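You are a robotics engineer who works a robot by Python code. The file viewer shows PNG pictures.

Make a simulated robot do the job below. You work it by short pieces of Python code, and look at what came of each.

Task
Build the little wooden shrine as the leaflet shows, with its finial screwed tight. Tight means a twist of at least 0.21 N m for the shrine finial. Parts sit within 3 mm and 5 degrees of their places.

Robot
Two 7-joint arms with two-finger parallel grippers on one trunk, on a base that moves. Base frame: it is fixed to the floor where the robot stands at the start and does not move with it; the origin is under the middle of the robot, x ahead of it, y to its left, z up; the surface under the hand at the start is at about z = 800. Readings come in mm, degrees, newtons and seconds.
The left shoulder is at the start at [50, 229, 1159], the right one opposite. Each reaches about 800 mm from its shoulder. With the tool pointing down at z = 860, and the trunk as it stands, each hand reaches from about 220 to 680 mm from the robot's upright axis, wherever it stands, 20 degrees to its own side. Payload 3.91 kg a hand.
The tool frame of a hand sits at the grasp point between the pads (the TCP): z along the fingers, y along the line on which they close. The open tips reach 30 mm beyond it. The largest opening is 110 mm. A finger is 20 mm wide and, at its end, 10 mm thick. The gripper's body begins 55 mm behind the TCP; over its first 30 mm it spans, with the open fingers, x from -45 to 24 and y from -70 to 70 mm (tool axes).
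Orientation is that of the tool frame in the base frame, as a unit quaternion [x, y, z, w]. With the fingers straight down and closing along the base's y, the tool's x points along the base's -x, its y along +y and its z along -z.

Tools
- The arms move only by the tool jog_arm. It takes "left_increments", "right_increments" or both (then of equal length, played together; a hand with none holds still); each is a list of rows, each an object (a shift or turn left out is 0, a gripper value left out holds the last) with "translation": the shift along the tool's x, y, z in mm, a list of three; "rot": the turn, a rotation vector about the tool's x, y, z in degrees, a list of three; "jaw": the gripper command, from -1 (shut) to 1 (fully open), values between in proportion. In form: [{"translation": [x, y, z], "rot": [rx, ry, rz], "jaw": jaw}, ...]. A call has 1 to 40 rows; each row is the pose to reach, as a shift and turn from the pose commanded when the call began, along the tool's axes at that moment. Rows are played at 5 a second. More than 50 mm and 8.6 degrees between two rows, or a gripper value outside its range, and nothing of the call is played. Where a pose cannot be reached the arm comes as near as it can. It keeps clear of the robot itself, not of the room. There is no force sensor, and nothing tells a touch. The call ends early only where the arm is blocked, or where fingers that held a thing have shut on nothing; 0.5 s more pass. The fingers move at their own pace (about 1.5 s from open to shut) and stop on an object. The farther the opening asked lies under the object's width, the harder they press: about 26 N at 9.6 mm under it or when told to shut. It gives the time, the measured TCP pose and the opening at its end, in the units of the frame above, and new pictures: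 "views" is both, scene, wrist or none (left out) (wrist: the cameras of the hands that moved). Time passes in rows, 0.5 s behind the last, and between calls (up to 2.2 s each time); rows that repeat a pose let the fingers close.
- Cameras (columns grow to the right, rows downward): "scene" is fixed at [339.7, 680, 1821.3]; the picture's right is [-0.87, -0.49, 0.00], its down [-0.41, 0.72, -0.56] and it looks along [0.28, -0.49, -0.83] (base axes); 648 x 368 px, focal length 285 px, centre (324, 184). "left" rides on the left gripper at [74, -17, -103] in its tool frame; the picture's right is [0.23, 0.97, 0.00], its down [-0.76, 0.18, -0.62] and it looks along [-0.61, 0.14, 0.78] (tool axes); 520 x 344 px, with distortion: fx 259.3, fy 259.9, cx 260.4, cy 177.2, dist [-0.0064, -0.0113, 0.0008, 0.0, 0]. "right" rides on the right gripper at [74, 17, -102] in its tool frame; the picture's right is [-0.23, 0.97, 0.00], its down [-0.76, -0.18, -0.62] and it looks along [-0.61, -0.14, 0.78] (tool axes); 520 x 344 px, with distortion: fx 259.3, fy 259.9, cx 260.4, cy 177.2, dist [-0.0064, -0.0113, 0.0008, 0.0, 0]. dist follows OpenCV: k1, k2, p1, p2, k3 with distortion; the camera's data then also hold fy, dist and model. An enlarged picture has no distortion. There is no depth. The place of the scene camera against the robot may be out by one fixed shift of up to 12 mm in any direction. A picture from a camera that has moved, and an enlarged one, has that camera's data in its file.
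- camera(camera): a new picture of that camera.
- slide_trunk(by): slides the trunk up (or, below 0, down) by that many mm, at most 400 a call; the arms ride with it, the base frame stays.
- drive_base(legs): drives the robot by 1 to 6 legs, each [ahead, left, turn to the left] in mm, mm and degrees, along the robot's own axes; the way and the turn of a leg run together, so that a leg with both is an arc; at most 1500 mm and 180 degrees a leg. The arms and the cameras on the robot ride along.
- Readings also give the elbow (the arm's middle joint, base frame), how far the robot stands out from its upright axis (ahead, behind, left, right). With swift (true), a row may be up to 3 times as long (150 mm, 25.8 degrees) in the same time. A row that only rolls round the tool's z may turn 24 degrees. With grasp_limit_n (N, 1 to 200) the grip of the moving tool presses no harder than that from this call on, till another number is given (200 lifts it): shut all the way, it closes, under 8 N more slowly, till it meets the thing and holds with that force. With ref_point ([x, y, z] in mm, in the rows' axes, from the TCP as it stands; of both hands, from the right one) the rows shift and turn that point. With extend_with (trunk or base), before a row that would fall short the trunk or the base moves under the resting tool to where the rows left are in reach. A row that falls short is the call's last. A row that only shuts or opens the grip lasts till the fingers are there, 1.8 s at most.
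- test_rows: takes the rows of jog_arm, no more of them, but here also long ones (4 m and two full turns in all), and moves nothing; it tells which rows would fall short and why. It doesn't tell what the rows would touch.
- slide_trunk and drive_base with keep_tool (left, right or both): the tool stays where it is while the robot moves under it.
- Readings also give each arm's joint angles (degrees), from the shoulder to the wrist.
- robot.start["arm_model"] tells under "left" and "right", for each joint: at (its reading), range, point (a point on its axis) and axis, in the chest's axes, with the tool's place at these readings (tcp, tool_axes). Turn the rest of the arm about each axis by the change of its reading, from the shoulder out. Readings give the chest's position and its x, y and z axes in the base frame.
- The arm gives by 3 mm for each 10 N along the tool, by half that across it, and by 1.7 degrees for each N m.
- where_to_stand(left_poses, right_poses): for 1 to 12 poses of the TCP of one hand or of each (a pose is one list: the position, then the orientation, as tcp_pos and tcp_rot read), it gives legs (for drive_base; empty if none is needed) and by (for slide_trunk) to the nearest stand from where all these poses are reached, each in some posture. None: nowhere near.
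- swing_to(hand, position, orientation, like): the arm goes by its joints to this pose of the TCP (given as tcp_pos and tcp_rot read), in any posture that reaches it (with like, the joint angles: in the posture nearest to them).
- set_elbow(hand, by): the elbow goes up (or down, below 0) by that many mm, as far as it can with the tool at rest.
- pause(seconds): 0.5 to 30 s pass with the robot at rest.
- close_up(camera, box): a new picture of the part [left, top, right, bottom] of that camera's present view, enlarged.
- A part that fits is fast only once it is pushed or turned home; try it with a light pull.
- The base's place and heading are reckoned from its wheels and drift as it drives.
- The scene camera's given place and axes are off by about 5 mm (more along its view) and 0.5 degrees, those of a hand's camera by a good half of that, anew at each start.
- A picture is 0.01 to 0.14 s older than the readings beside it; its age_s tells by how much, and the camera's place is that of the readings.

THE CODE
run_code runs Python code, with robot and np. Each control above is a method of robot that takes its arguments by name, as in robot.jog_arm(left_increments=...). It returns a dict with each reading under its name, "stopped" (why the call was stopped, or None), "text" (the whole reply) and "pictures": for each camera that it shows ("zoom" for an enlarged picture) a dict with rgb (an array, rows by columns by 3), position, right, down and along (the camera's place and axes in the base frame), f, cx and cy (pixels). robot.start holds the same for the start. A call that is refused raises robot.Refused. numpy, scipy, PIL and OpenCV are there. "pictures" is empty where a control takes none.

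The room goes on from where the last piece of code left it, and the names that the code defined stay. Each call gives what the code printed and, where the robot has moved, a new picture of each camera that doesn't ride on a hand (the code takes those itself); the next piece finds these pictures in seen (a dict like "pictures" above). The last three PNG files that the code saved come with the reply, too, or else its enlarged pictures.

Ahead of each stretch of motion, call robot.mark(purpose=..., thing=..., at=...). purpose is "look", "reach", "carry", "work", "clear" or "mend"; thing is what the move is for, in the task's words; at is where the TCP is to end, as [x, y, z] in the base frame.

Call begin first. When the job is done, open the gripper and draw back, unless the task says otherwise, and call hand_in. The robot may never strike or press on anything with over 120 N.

Request:
begin()

```text
The code runs in /workdir/runs/start0.
clock: 0.0
left_tcp_pos: [382.9, 161.9, 1134.5]
left_tcp_rot: [0.0, 1.0, 0.0, 0.002]
left_finger_gap: 109.9
left_joint angles: [107.2, 43.5, -79.0, 111.2, -69.5, 106.1, -108.1]
left_elbow: [275.0, 426.8, 1234.9]
right_tcp_pos: [515.2, -207.9, 1106.8]
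right_tcp_rot: [0.001, 1.0, 0.0, 0.0]
right_finger_gap: 109.8
right_joint angles: [95.3, 36.3, -72.5, 82.1, -88.5, 111.0, -133.3]
right_elbow: [307.5, -396.0, 1188.8]
trunk travel left (down, up): [-379.0, 124.0]
robot x, y, heading: [0.6, 0.9, -0.2]
stands out: [564.0, 295.0, 492.0, 468.0]
chest position: [-0.7, -0.2, 1157.4]
chest axes: [[1.0, 0.0, 0.0], [0.0, 1.0, 0.0], [0.0, 0.0, 1.0]]
at 0 s; pictures: scene
```

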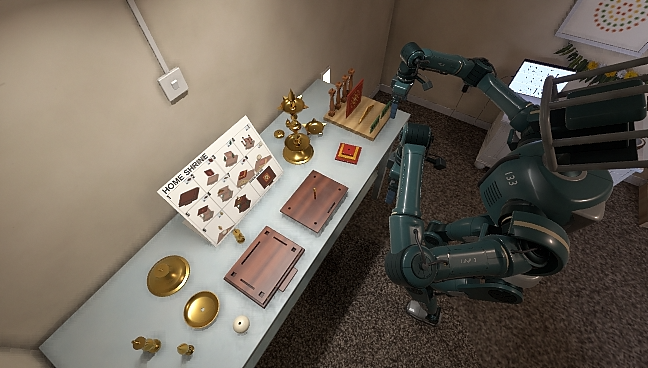

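```python
from PIL import Image
print(robot.start.keys())
print(robot.start['text'])
print(robot.start['arm_model'])
def save(p,name): Image.fromarray(np.asarray(p['rgb']).astype(np.uint8)).save(name)
r=robot.close_up(camera='scene',box=[150,105,295,255]); save(r['pictures']['zoom'],'a.png'); print(r['text']); print({k:v for k,v in r['pictures']['zoom'].items() if k!='rgb'}, r['pictures']['zoom']['rgb'].shape)
r=robot.close_up(camera='scene',box=[300,55,410,175]); save(r['pictures']['zoom'],'b.png')
r=robot.close_up(camera='scene',box=[210,160,360,315]); save(r['pictures']['zoom'],'c.png')
```

```text
dict_keys(['stopped', 'text', 'clock', 'left_tcp_pos', 'left_tcp_rot', 'left_finger_gap', 'left_joint angles', 'left_elbow', 'right_tcp_pos', 'right_tcp_rot', 'right_finger_gap', 'right_joint angles', 'right_elbow', 'trunk travel left (down, up)', 'robot x, y, heading', 'stands out', 'chest position', 'chest axes', 'pictures', 'arm_model'])
clock: 0.0
left_tcp_pos: [382.9, 161.9, 1134.5]
left_tcp_rot: [0.0, 1.0, 0.0, 0.002]
left_finger_gap: 109.9
left_joint angles: [107.2, 43.5, -79.0, 111.2, -69.5, 106.1, -108.1]
left_elbow: [275.0, 426.8, 1234.9]
right_tcp_pos: [515.2, -207.9, 1106.8]
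right_tcp_rot: [0.001, 1.0, 0.0, 0.0]
right_finger_gap: 109.8
right_joint angles: [95.3, 36.3, -72.5, 82.1, -88.5, 111.0, -133.3]
right_elbow: [307.5, -396.0, 1188.8]
trunk travel left (down, up): [-379.0, 124.0]
robot x, y, heading: [0.6, 0.9, -0.2]
stands out: [564.0, 295.0, 492.0, 468.0]
chest position: [-0.7, -0.2, 1157.4]
chest axes: [[1.0, 0.0, 0.0], [0.0, 1.0, 0.0], [0.0, 0.0, 1.0]]
{'left': {'at': [107.16, 43.54, -78.97, 111.2, -69.5, 106.15, -108.13], 'range': [[-66.0, 170.0], [-23.0, 147.0], [-147.0, 147.0], [2.0, 144.0], [-164.0, 164.0], [-115.0, 115.0], [-172.0, 172.0]], 'point': [[50.0, 164.6, 0.0], [50.0, 229.0, 0.0], [114.4, 293.1, 19.9], [276.5, 428.3, 74.0], [322.4, 348.4, 107.5], [383.4, 162.3, 164.4], [383.5, 162.2, 109.4]], 'axis': [[0.0, -1.0, 0.0], [-0.2951, 0.0, 0.9555], [-0.6926, -0.6888, -0.2139], [0.4156, -0.1387, -0.8989], [-0.2991, 0.9125, -0.2791], [0.9501, 0.3119, 0.0015], [-0.0017, 0.0005, 1.0]], 'slides': [False, False, False, False, False, False, False], 'tcp': [383.8, 162.2, -25.6], 'tool_axes': [[-1.0, -0.0007, -0.0017], [-0.0007, 1.0, -0.0005], [0.0017, -0.0005, -1.0]]}, 'right': {'at': [95.29, 36.33, -72.52, 82.07, -88.46, 110.97, -133.3], 'range': [[-66.0, 170.0], [-23.0, 147.0], [-147.0, 147.0], [2.0, 144.0], [-164.0, 164.0], [-115.0, 115.0], [-172.0, 172.0]], 'point': [[50.0, -164.6, 0.0], [50.0, -229.0, 0.0], [124.6, -284.1, 6.9], [309.4, -397.3, 30.0], [385.3, -346.0, 64.9], [516.0, -207.4, 138.0], [516.0, -207.4, 83.0]], 'axis': [[0.0, -1.0, 0.0], [0.0922, 0.0, -0.9957], [0.8021, -0.5925, 0.0743], [-0.2651, -0.2419, 0.9334], [0.6406, 0.6793, 0.3581], [-0.7275, 0.6861, 0.0001], [0.0001, 0.0002, -1.0]], 'slides': [False, False, False, False, False, False, False], 'tcp': [516.0, -207.3, -52.0], 'tool_axes': [[-1.0, 0.0004, -0.0001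], [0.0004, 1.0, 0.0002], [0.0001, 0.0002, -1.0]]}}
2.45 times; it has an f, cx and cy of its own
{'position': array([ 339.7,  680. , 1821.3]), 'right': array([-0.871 , -0.4912,  0.    ]), 'down': array([-0.4066,  0.721 , -0.5612]), 'along': array([ 0.2757, -0.4888, -0.8277]), 'f': 699.5, 'cx': 573.0, 'cy': 193.8, 'age_s': 0.028} (368, 648, 3)
at 0 s; pictures: a.png, b.png, c.png
```

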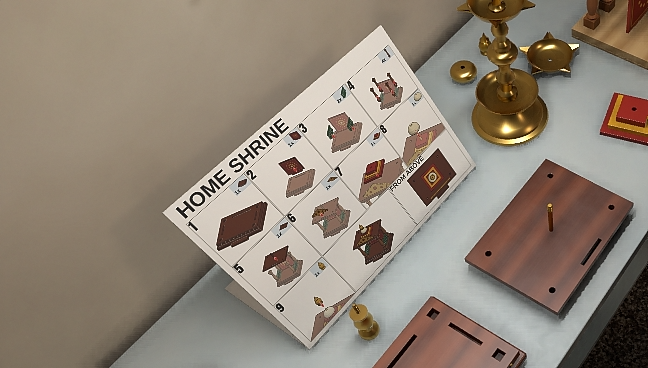

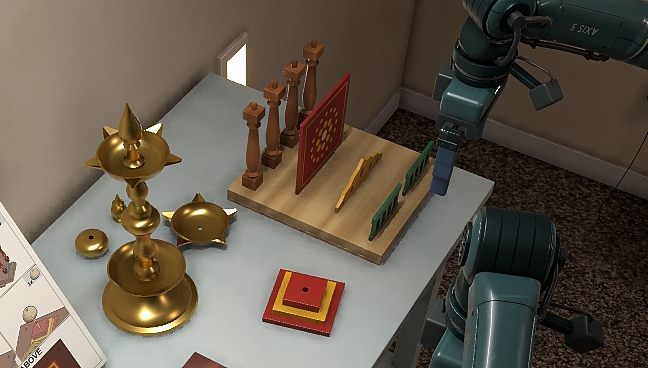

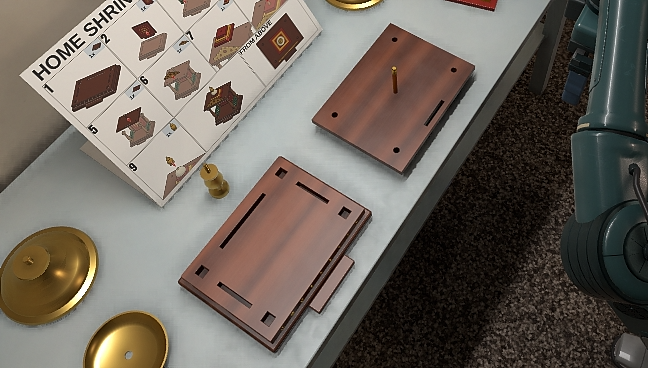

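```python
import cv2
SC=robot.start['pictures']['scene']
print({k:v for k,v in SC.items() if k!='rgb'})
def zoom(box,cam='scene'):
    return robot.close_up(camera=cam,box=[float(b) for b in box])['pictures']['zoom']
def mosaic(x0,y0,x1,y1,S=6):
    W=int((x1-x0)*S);H=int((y1-y0)*S)
    out=np.zeros((H,W,3),np.uint8)
    w=648/S;h=368/S
    xs=np.arange(x0,x1,w-2);ys=np.arange(y0,y1,h-2)
    for x in xs:
        for y in ys:
            x_=min(x,648-w);y_=min(y,368-h)
            p=zoom([x_,y_,x_+w,y_+h])
            s=p['f']/SC['f']
            # zoom px -> mosaic px
            a=S/s
            M=np.array([[a,0,(SC['cx']-x0)*S-a*p['cx']],[0,a,(SC['cy']-y0)*S-a*p['cy']]])
            im=cv2.warpAffine(p['rgb'],M,(W,H),flags=cv2.INTER_LINEAR)
            m=cv2.warpAffine(np.full(p['rgb'].shape[:2],255,np.uint8),M,(W,H))==255
            out[m]=im[m]
    d=dict(SC);d['rgb']=out;d['f']=SC['f']*S;d['cx']=(SC['cx']-x0)*S;d['cy']=(SC['cy']-y0)*S
    return d
p=zoom([150,105,258,166.33]);print(p['f'],p['cx'],p['cy'])
MO=mosaic(100,50,430,368)
save(MO,'mo.png')
```

```text
{'position': array([ 339.7,  680. , 1821.3]), 'right': array([-0.871 , -0.4912,  0.    ]), 'down': array([-0.4066,  0.721 , -0.5612]), 'along': array([ 0.2757, -0.4888, -0.8277]), 'f': 285.1, 'cx': 324.0, 'cy': 184.0, 'age_s': 0.028}
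1710.7 1044.0 474.1
at 0 s; pictures: mo.png
```

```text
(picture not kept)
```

```python
src=np.float32([[337,841],[864,388],[1095,727],[694,1171]])
dst=np.float32([[0,0],[1800,0],[1800,1300],[0,1300]])
H=cv2.getPerspectiveTransform(src,dst)
Image.fromarray(cv2.warpPerspective(MO['rgb'],H,(1800,1300),flags=cv2.INTER_CUBIC)).save('a.png')
L0=robot.camera(camera='left')['pictures']['left'];R0=robot.camera(camera='right')['pictures']['right']
print({k:v for k,v in L0.items() if k!='rgb'})
save(L0,'b.png');save(R0,'c.png')
```

```text
{'position': array([ 308. ,  144. , 1236.3]), 'right': array([-0.2278,  0.9737, -0.0017]), 'down': array([0.7613, 0.1791, 0.6231]), 'along': array([ 0.6071,  0.1407, -0.7822]), 'f': 259.3, 'cx': 260.4, 'cy': 177.2, 'fy': 259.9, 'dist': array([-0.0064, -0.0113,  0.0008,  0.    ,  0.    ]), 'model': 'radial', 'age_s': 0.037}
at 0 s; pictures: a.png, b.png, c.png
```

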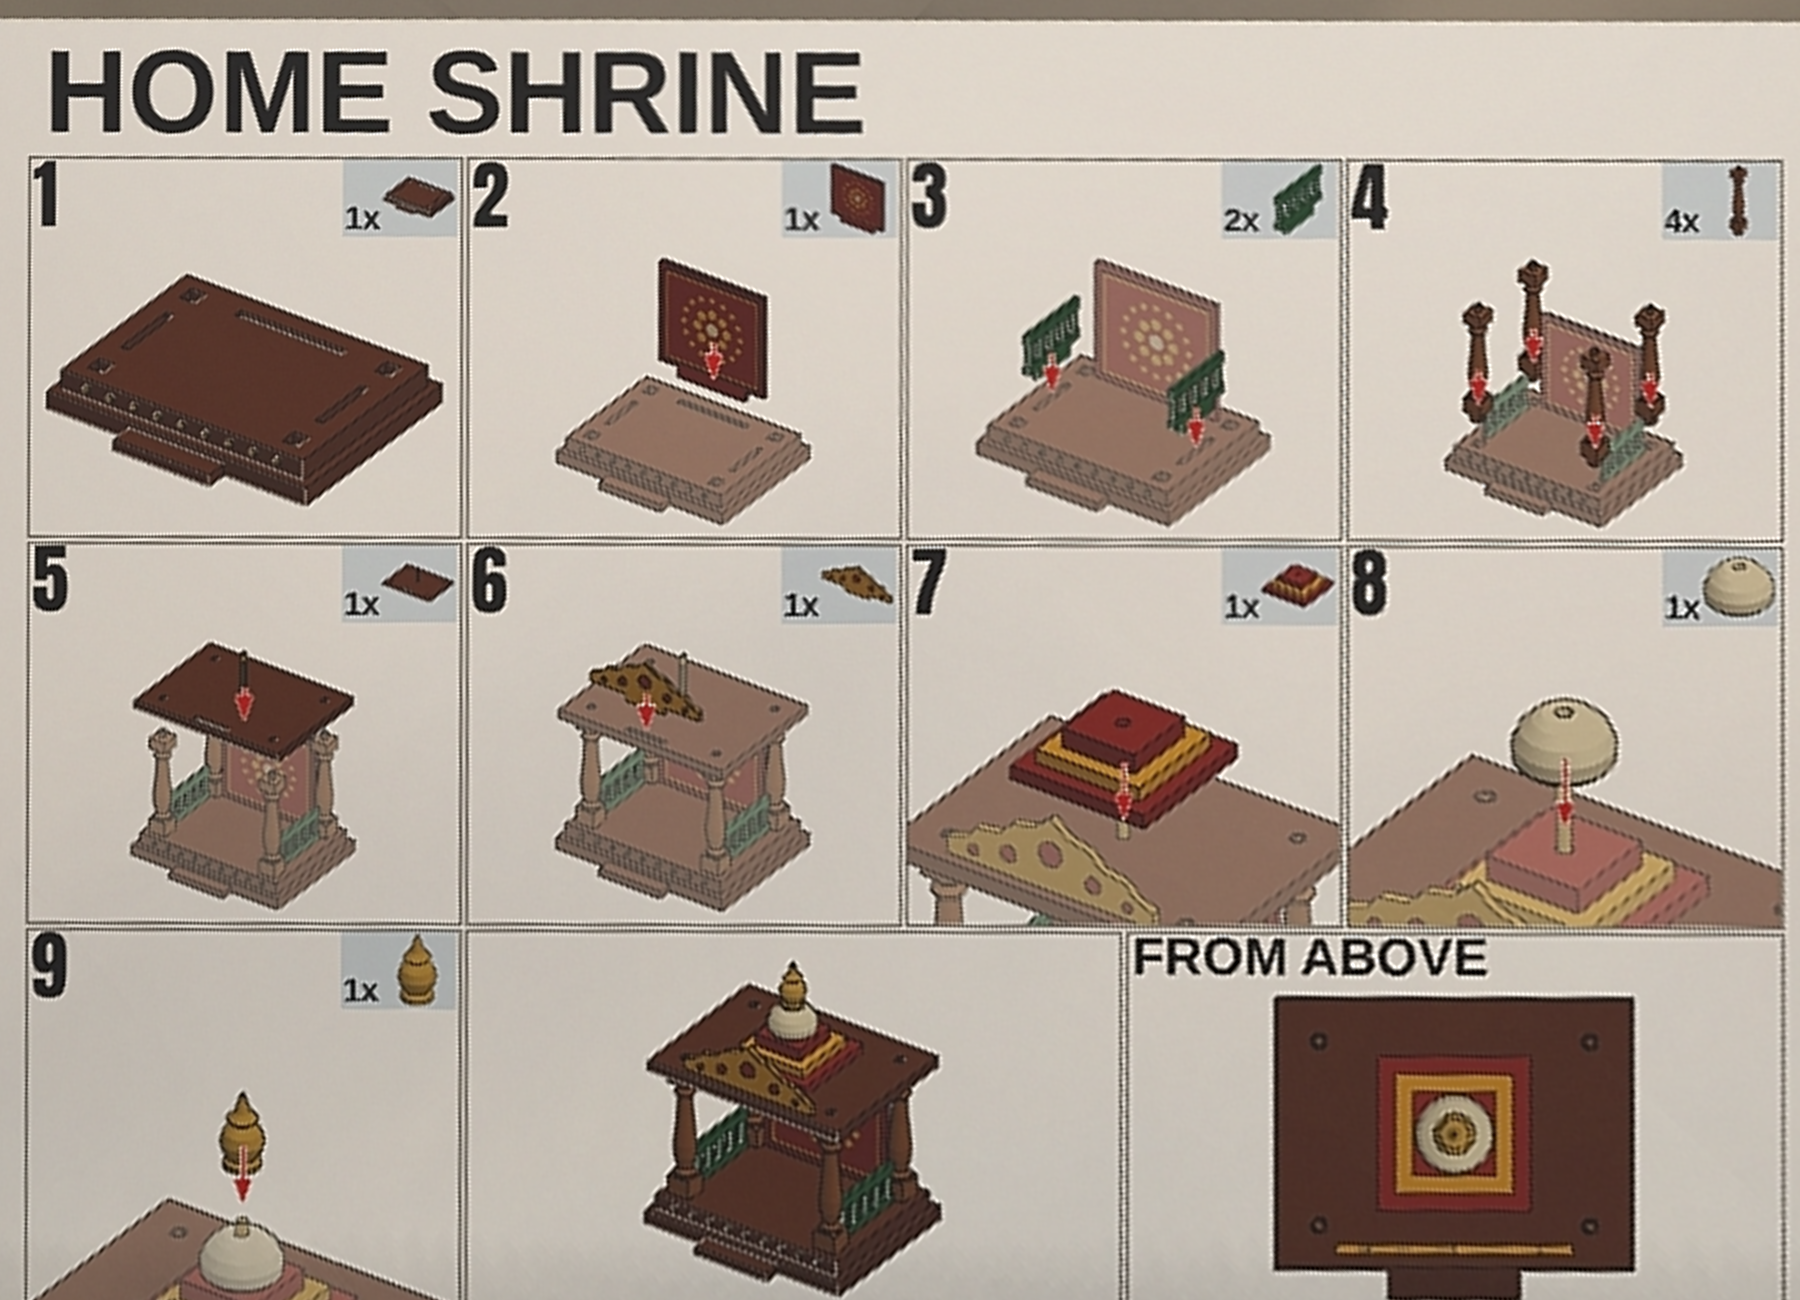

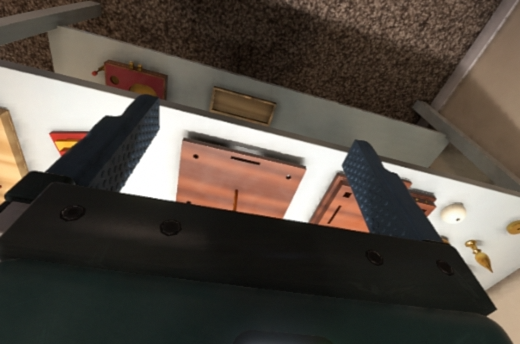

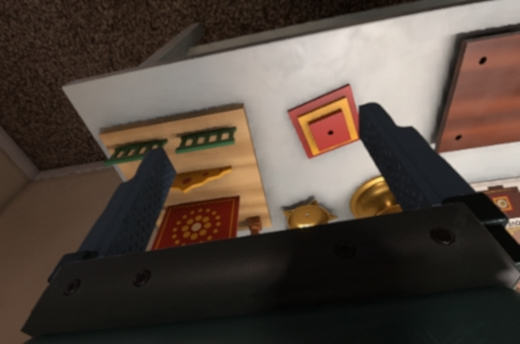

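```python
from scipy.spatial.transform import Rotation as Rot
from scipy.optimize import least_squares
np.set_printoptions(precision=2,suppress=True,linewidth=160)
def ray(p,u,v):
    d=p['along']+p['right']*(u-p['cx'])/p['f']+p['down']*(v-p['cy'])/p.get('fy',p['f'])
    return d/np.linalg.norm(d)
def onz(p,u,v,z):
    d=ray(p,u,v);return p['position']+d*(z-p['position'][2])/d[2]
def proj(p,X):
    X=np.asarray(X,float)-p['position'];z=X@p['along']
    return np.stack([p['cx']+p['f']*(X@p['right'])/z,p['cy']+p.get('fy',p['f'])*(X@p['down'])/z],-1)
def tri(obs):
    A=np.zeros((3,3));b=np.zeros(3)
    for p,u,v in obs:
        d=ray(p,u,v);M=np.eye(3)-np.outer(d,d);A+=M;b+=M@p['position']
    X=np.linalg.solve(A,b)
    res=[np.linalg.norm(np.cross(X-p['position'],ray(p,u,v))) for p,u,v in obs]
    return X,np.array(res)
def hmosaic(cam,box=(0,0,520,344),S=3):
    # undistorted mosaic of a hand camera
    x0,y0,x1,y1=box
    W=int((x1-x0)*S);H=int((y1-y0)*S);out=np.zeros((H,W,3),np.uint8)
    w=520/S;h=344/S;F=259.3*S;CX=(260.4-x0)*S;CY=(177.2-y0)*S
    nx=int(np.ceil((x1-x0-w)/(w-6)-1e-6))+1;ny=int(np.ceil((y1-y0-h)/(h-6)-1e-6))+1
    for x in np.linspace(x0,max(x0,x1-w),max(nx,1)):
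        for y in np.linspace(y0,max(y0,y1-h),max(ny,1)):
            p=zoom([x,y,x+w,y+h],cam);a=F/p['f']
            M=np.array([[a,0,CX-a*p['cx']],[0,a,CY-a*p['cy']]])
            im=cv2.warpAffine(p['rgb'],M,(W,H),flags=cv2.INTER_LINEAR)
            m=cv2.warpAffine(np.full(p['rgb'].shape[:2],255,np.uint8),M,(W,H))==255
            out[m]=im[m]
    d={k:p[k] for k in ['position','right','down','along']};d.update(rgb=out,f=F,cx=CX,cy=CY)
    return d
p=zoom([100,100,230,186],'right');print({k:v for k,v in p.items() if k!='rgb'},p['rgb'].shape)
L0=hmosaic('left',(0,0,520,300),4);R0=hmosaic('right',(0,0,520,260),4)
save(L0,'b.png');save(R0,'c.png')
```

```text
{'position': array([ 445.2, -189.2, 1210.1]), 'right': array([0.23, 0.97, 0.  ]), 'down': array([ 0.76, -0.18,  0.62]), 'along': array([ 0.61, -0.14, -0.78]), 'f': 1029.2, 'cx': 640.7, 'cy': 309.7, 'age_s': 0.053} (347, 520, 3)
at 0 s; pictures: none, as the robot has not moved
```

View /workdir/runs/start0/b.png

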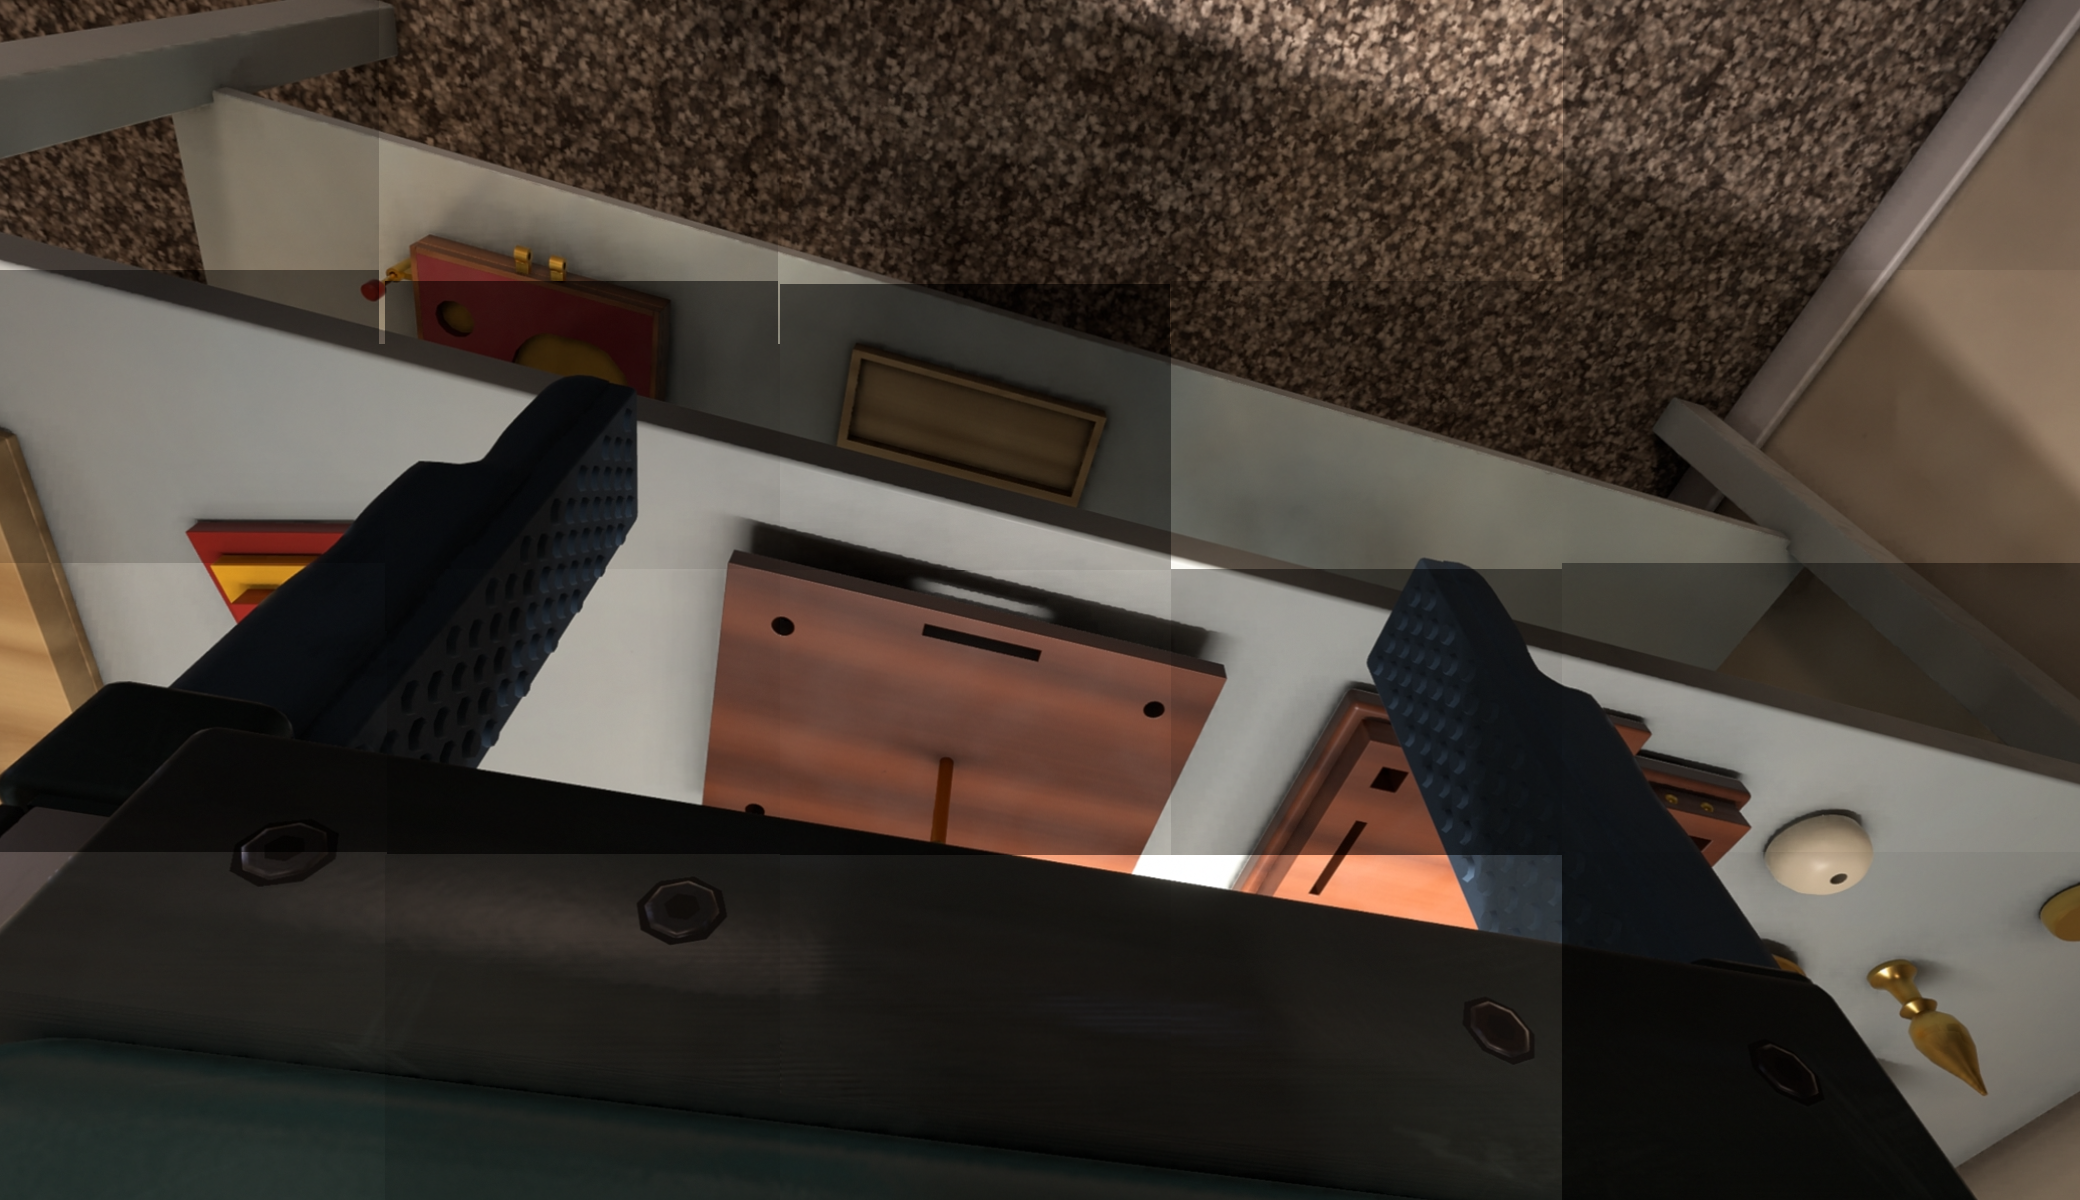

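View /workdir/runs/start0/c.png

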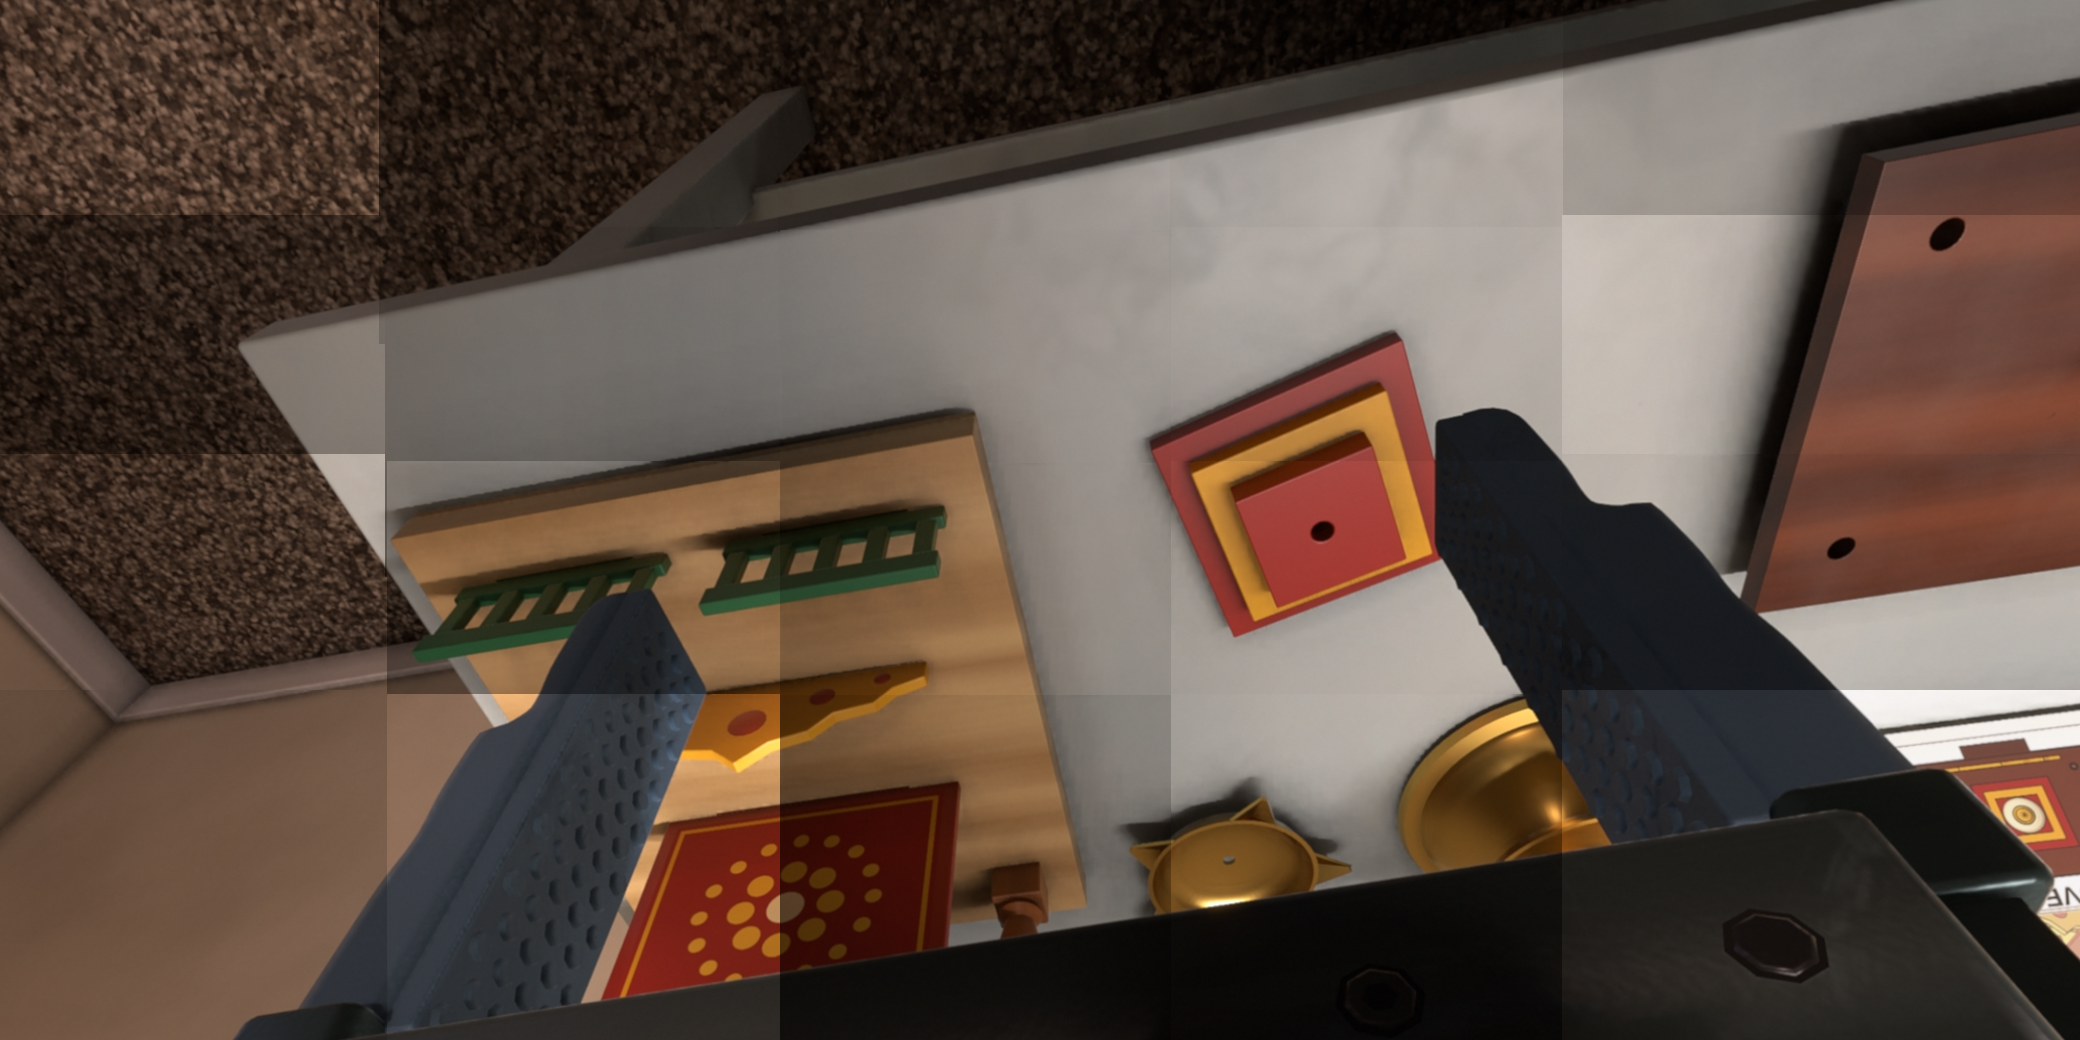

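```python
np.set_printoptions(precision=2,suppress=True)
pts={
'roof hole FR':[(MO,1423,828),(L0,783,626),(R0,1947,234)],
'roof hole FL':[(MO,1280,1029),(L0,1154,709)],
'roof hole BR':[(MO,1275.5,752),(L0,754,810),(R0,1841,548)],
'roof corner FR':[(MO,1477,819),(L0,729,562),(R0,1884,162)],
'roof corner FL':[(MO,1294,1085),(L0,1226,679)],
'rod base':[(MO,1277.5,884),(L0,946,762)],
'tier hole':[(MO,1478.5,591),(R0,1322.5,531)],
'dome hole':[(MO,830,1623),(L0,1838.5,878.5)],
'base sq FR':[(MO,1151,1185.5),(L0,1389,779)],
'dish hole':[(MO,1274.5,471),(R0,1228.5,859)],
'rack corner':[(MO,1624,529),(R0,973,435)],
'table corner':[(MO,1843,381),(R0,240,346)],
'lampfinial tip':[(MO,457,1771),(L0,1986,1094)],
'tier corner FR':[(MO,1555,577),(L0,187,533),(R0,1151,450)],
'rail1 top L':[(MO,1610,451),(R0,938,572)],
'rail1 top R':[(MO,1662,386),(R0,702,609)],
}
for k,o in pts.items():
    X,r=tri(o);print(k,X,r, tri(o[1:]) if len(o)==3 else '')
for k,(u,v,z) in {'finial':(1118,452,800),'lamp':(1178,610,800),'brassbead':(1066,503,810),'stem':(838,1125,800),'tableedge':(850,1880,800),'tableback':(0,1415,800),'tableback2':(1295,171,800),'leafL':(694,1171,800),'leafR':(1095,727,800),'pil1':(1376,390,820),'pil4':(1484,275,820)}.items(): print(k,onz(MO,u,v,z))
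```

```text
roof hole FR [606.93  88.07 832.06] [4.69 4.75 2.05] (array([603.72,  88.07, 832.96]), array([2.67, 2.67]))
roof hole FL [615.64 270.19 830.1 ] [4.76 4.76] 
roof hole BR [730.39  82.12 832.05] [3.21 3.61 1.95] (array([726.91,  81.79, 833.62]), array([2.16, 2.16]))
roof corner FR [578.14  61.94 831.08] [4.55 4.85 2.06] (array([574.94,  61.82, 832.37]), array([2.79, 2.79]))
roof corner FL [588.32 299.12 830.85] [4.1 4.1] 
rod base [675.42 175.08 827.08] [3.18 3.18] 
tier hole [ 674.88 -124.62  832.4 ] [1.27 1.27] 
dome hole [642.58 685.51 834.48] [5.69 5.69] 
base sq FR [627.56 401.19 837.09] [5.09 5.09] 
dish hole [ 893.49 -184.76  800.97] [0.42 0.42] 
rack corner [ 609.99 -256.2   812.89] [1.12 1.12] 
table corner [ 521.28 -553.81  771.98] [4.44 4.44] 
lampfinial tip [737.03 822.2  894.51] [5.34 5.34] 
tier corner FR [ 634.94 -189.12  806.47] [4.06 4.69 2.28] (array([ 629.79, -187.62,  811.5 ]), array([2.35, 2.35]))
rail1 top L [ 638.39 -275.24  867.52] [1.68 1.68] 
rail1 top R [ 636.74 -374.47  858.32] [0.18 0.18] 
finial [1020.04 -140.62  800.  ]
lamp [882.84 -18.96 800.  ]
brassbead [1017.83  -63.39  810.  ]
stem [839.99 452.09 800.  ]
tableedge [574.52 772.19 800.  ]
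tableback [1149.07  833.63  800.  ]
tableback2 [1082.76 -541.44  800.  ]
leafL [899.23 521.15 800.  ]
leafR [875.26 107.58 800.  ]
pil1 [ 857.53 -293.23  820.  ]
pil4 [ 845.07 -471.03  820.  ]
at 0 s; pictures: none, as the robot has not moved
```

```python
M2=mosaic(360,30,648,368,3);save(M2,'a.png')
def crop(p,box,s=3,name='b.png',grid=None):
    x0,y0,x1,y1=[int(b) for b in box]
    im=p['rgb'][y0:y1,x0:x1];im=cv2.resize(im,None,fx=s,fy=s,interpolation=cv2.INTER_CUBIC)
    Image.fromarray(im).save(name)
crop(MO,(1300,80,1780,560),3,'b.png');crop(MO,(1000,340,1260,560),5,'c.png')
```

```text
at 0 s; pictures: a.png, b.png, c.png
```

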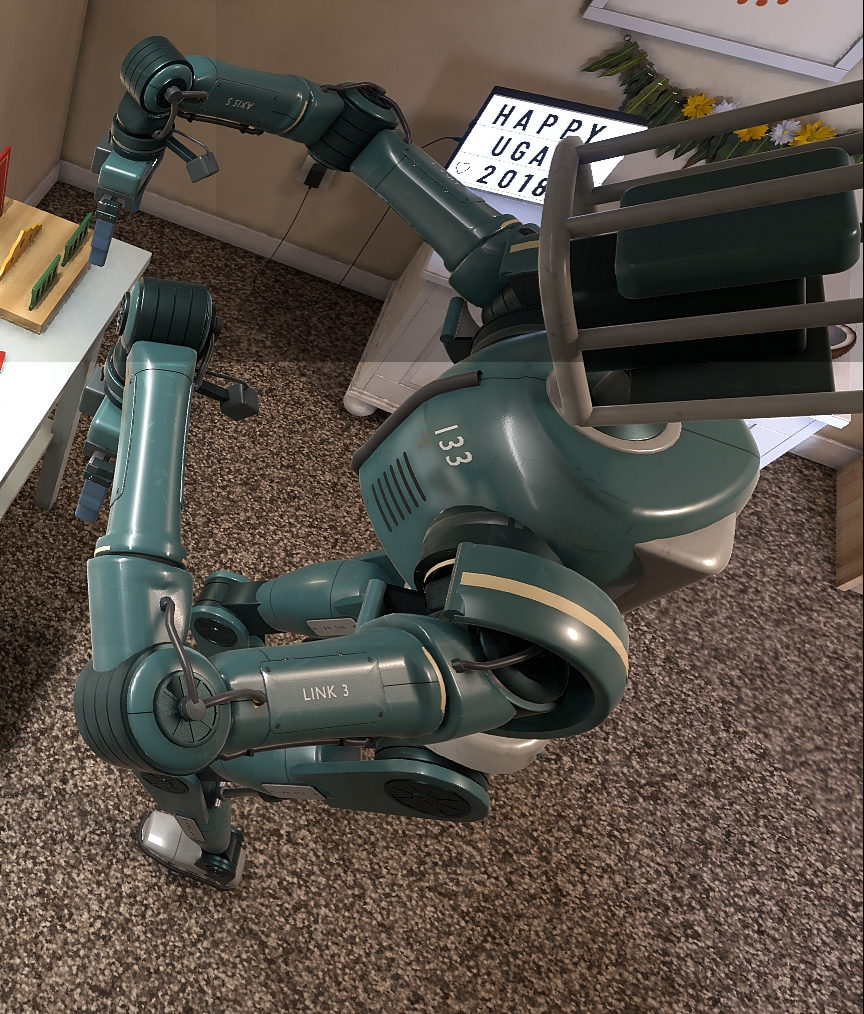

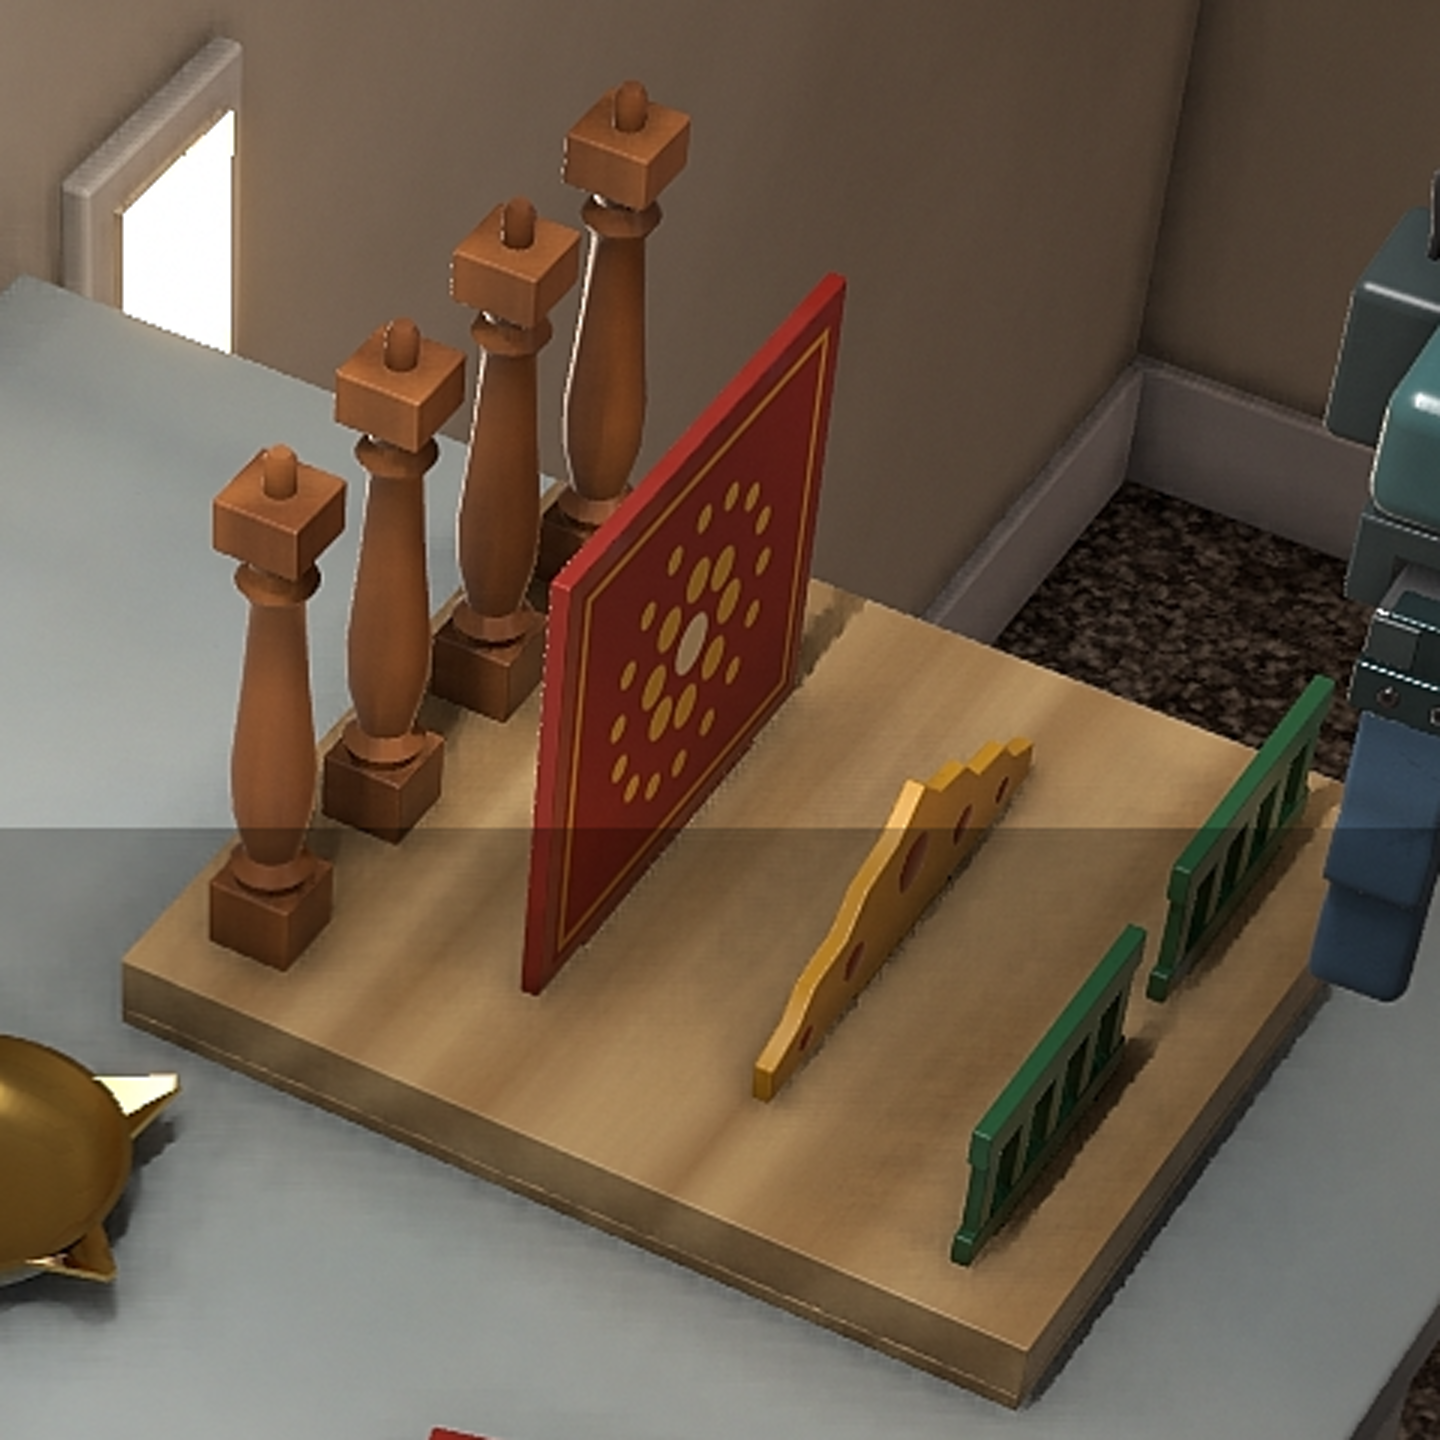

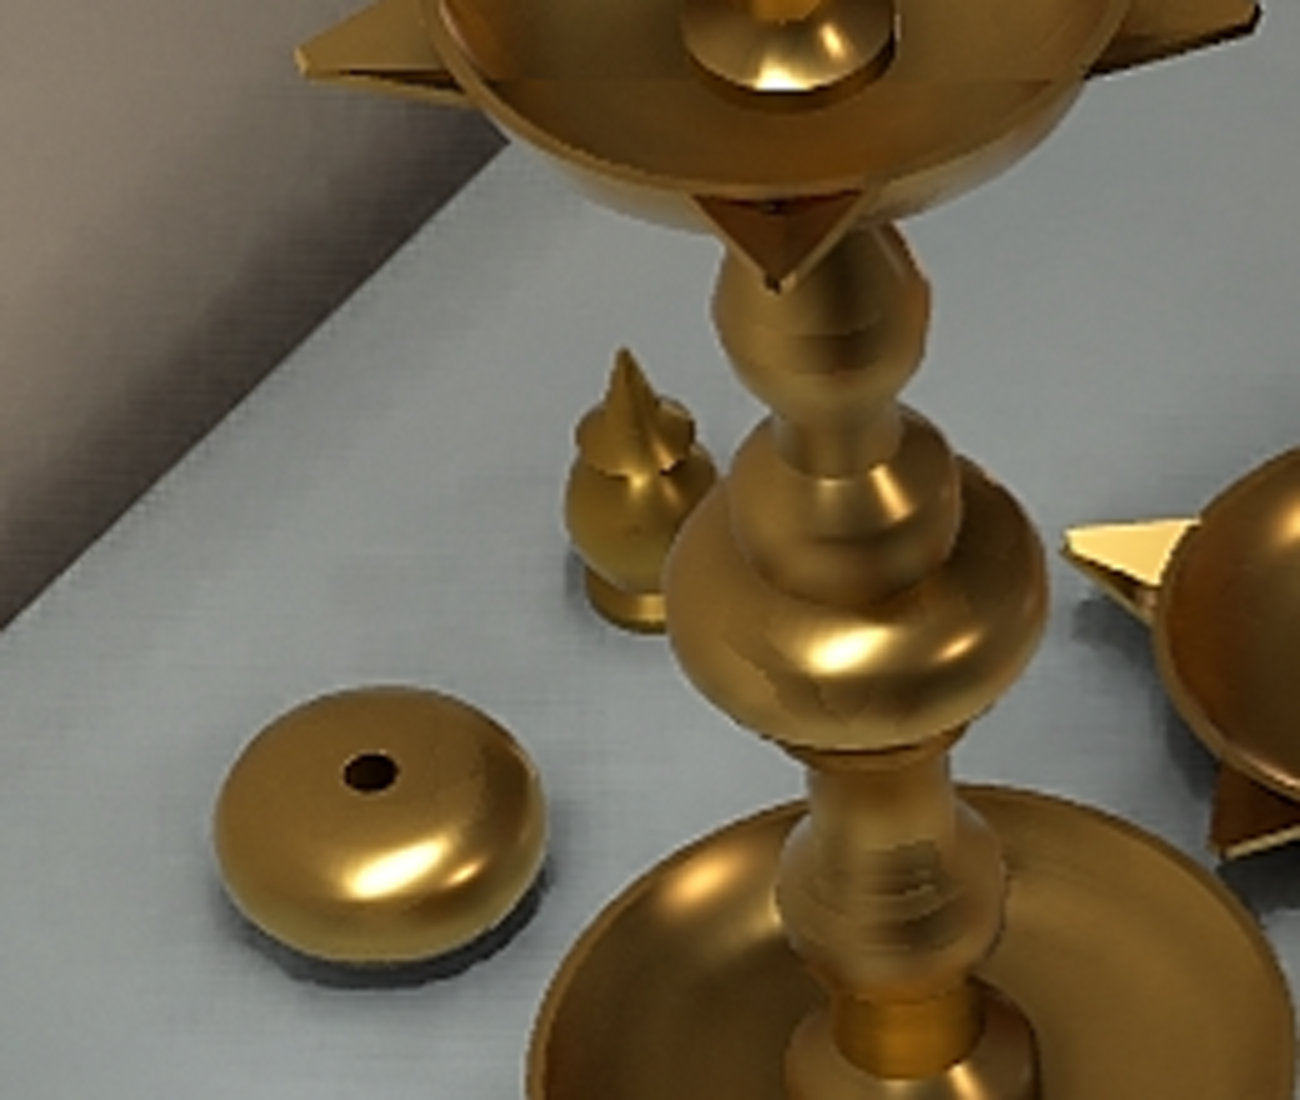

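```python
for k,(u,v,z) in {'cab foot':(360,412,0),'wall1':(60,183,0),'wall2':(385,300,0),'toe':(145,835,30),'heel':(238,880,30),'tableleg':(45,508,0),'cabtop':(425,280,500),'cabtop':(425,280,600),'cab back':(760,470,600),'box':(838,588,0)}.items(): print(k,onz(M2,u,v,z))
for z in (300,400,500,600): print('knee',onz(M2,195,615,z))
def Rdown(yaw):  # fingers down, yaw 0: closing along base y, camera toward the robot
    return Rot.from_euler('z',yaw,degrees=True)*Rot.from_quat([0,1,0,0])
def P(x,y,z,yaw): return [x,y,z]+list(Rdown(yaw).as_quat())
for name,kw in {
 'R rack':dict(right_poses=[P(775,-378,940,87),P(845,-470,950,87),P(640,-325,860,87),P(775,-378,1050,87)]),
 'R rack-':dict(right_poses=[P(775,-378,940,-93),P(845,-470,950,-93),P(640,-325,860,-93)]),
 'R base':dict(right_poses=[P(760,490,960,87),P(760,580,960,87),P(690,580,870,0)]),
 'R both':dict(right_poses=[P(760,490,960,87),P(775,-378,940,87)]),
 'L both':dict(left_poses=[P(760,490,960,-93),P(775,-378,940,-93)]),
 'L all':dict(left_poses=[P(760,580,960,-93),P(845,-470,950,-93)]),
 'R fin':dict(right_poses=[P(1020,-140,830,0),P(1020,-140,1100,0)]),
}.items():
    r=robot.where_to_stand(**kw);print(name,r['text'])
```

```text
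cab foot [  -66.13 -1152.36     0.  ]
wall1 [ 1010.01 -1638.1      0.  ]
wall2 [  -37.32 -1613.63     0.  ]
toe [ 73.68 146.06  30.  ]
heel [-107.92  135.21   30.  ]
tableleg [ 547.81 -461.95    0.  ]
cabtop [  28.35 -955.21  600.  ]
cab back [-557.69 -757.72  600.  ]
box [-1155.88 -1172.31     0.  ]
knee [ 166.61 -195.05  300.  ]
knee [ 177.99 -137.53  400.  ]
knee [189.36 -80.01 500.  ]
knee [200.74 -22.49 600.  ]
R rack legs: [[225.0, -150.0, 0.0], [0.0, 0.0, 30.0]]
by: 0.0
R rack- legs: [[225.0, -150.0, 0.0], [0.0, 0.0, 30.0]]
by: 0.0
R base legs: [[300.0, 450.0, 0.0], [0.0, 0.0, 15.0]]
by: 0.0
R both legs: [[225.0, 75.0, 0.0], [0.0, 0.0, 60.0]]
by: 0.0
L both legs: [[225.0, 0.0, 0.0], [0.0, 0.0, -60.0]]
by: 0.0
L all legs: None
by: None
R fin legs: None
by: None
at 0 s; pictures: scene
```

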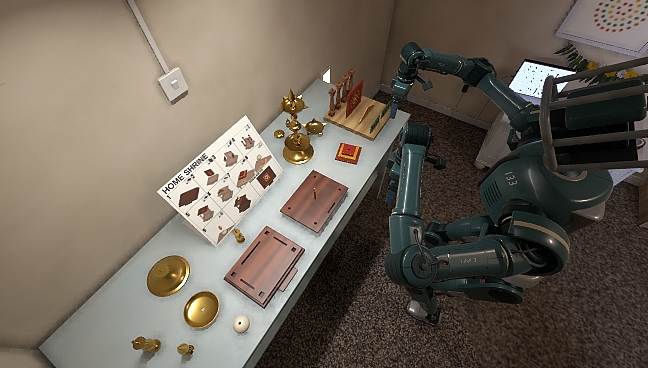

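```python
AM=robot.start['arm_model']
def fk(h,q,full=False):
    m=AM[h];R=np.eye(3);t=np.zeros(3);pts=[]
    for i in range(7):
        a=np.array(m['axis'][i]);a=a/np.linalg.norm(a);p=np.array(m['point'][i])
        pts.append(R@p+t)
        Ri=Rot.from_rotvec(a*np.radians(q[i]-m['at'][i])).as_matrix()
        t=R@(p-Ri@p)+t;R=R@Ri
    T=R@np.array(m['tcp'])+t;A=R@np.array(m['tool_axes']).T
    return (T,A,np.array(pts)) if full else (T,A)
def ik(h,pos,R,stand,cz=1157.4,q0=None):
    m=AM[h];Rb=Rot.from_euler('z',stand[2],degrees=True).as_matrix()
    p=Rb.T@(np.array(pos)-[stand[0],stand[1],cz]);Rt=Rb.T@R.as_matrix()
    q0=np.array(m['at'] if q0 is None else q0,float);lo,hi=np.array(m['range']).T
    def f(q):
        T,A=fk(h,q);return np.r_[T-p,Rot.from_matrix(A@Rt.T).as_rotvec(degrees=True)*3,0.01*(q-q0)]
    s=least_squares(f,np.clip(q0,lo+1.1,hi-1.1),bounds=(lo+1,hi-1))
    return s.x,np.linalg.norm(s.fun[:6])
def Rt(yaw,tilt,dirn=0): # lean the fingers by tilt toward heading dirn
    ax=Rot.from_euler('z',dirn,degrees=True).apply([0,-1,0])
    return Rot.from_rotvec(ax*tilt,degrees=True)*Rdown(yaw)
for x in (900,940,970,1000,1020):
  for h in ('left','right'):
    r=robot.where_to_stand(**{h+'_poses':[P(x,-140,835,0)]});print(x,h,r['legs'],r['by'])
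for t in (10,20,30,45):
  for h in ('left','right'):
    r=robot.where_to_stand(**{h+'_poses':[[1020,-140,830]+list(Rt(0,t).as_quat())]});print('tilt',t,h,r['legs'],r['by'])
```

```text
900 left [[225.0, -75.0, 0.0], [0.0, 0.0, -60.0]] 0.0
900 right [[225.0, 0.0, 0.0], [0.0, 0.0, 60.0]] 0.0
940 left [[225.0, -150.0, 0.0], [0.0, 0.0, -60.0]] -100.0
940 right [[225.0, -75.0, 0.0], [0.0, 0.0, 60.0]] -100.0
970 left [[225.0, -150.0, 0.0], [0.0, 0.0, -60.0]] -100.0
970 right [[225.0, -75.0, 0.0], [0.0, 0.0, 60.0]] -100.0
1000 left [[750.0, -825.0, 0.0]] -100.0
1000 right [[225.0, -75.0, 0.0], [0.0, 0.0, 60.0]] -100.0
1020 left [[750.0, -825.0, 0.0]] -100.0
1020 right [[225.0, -75.0, 0.0], [0.0, 0.0, 60.0]] -100.0
tilt 10 left [[750.0, -825.0, 0.0]] -100.0
tilt 10 right [[225.0, -75.0, 0.0], [0.0, 0.0, 60.0]] -100.0
tilt 20 left [[225.0, -150.0, 0.0], [0.0, 0.0, -60.0]] -100.0
tilt 20 right [[225.0, -75.0, 0.0], [0.0, 0.0, 60.0]] -100.0
tilt 30 left [[225.0, -150.0, 0.0], [0.0, 0.0, -60.0]] -100.0
tilt 30 right [[225.0, 0.0, 0.0], [0.0, 0.0, 60.0]] -100.0
tilt 45 left [[225.0, -150.0, 0.0], [0.0, 0.0, -60.0]] 0.0
tilt 45 right [[225.0, 0.0, 0.0], [0.0, 0.0, 60.0]] 0.0
at 0 s; pictures: scene
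```

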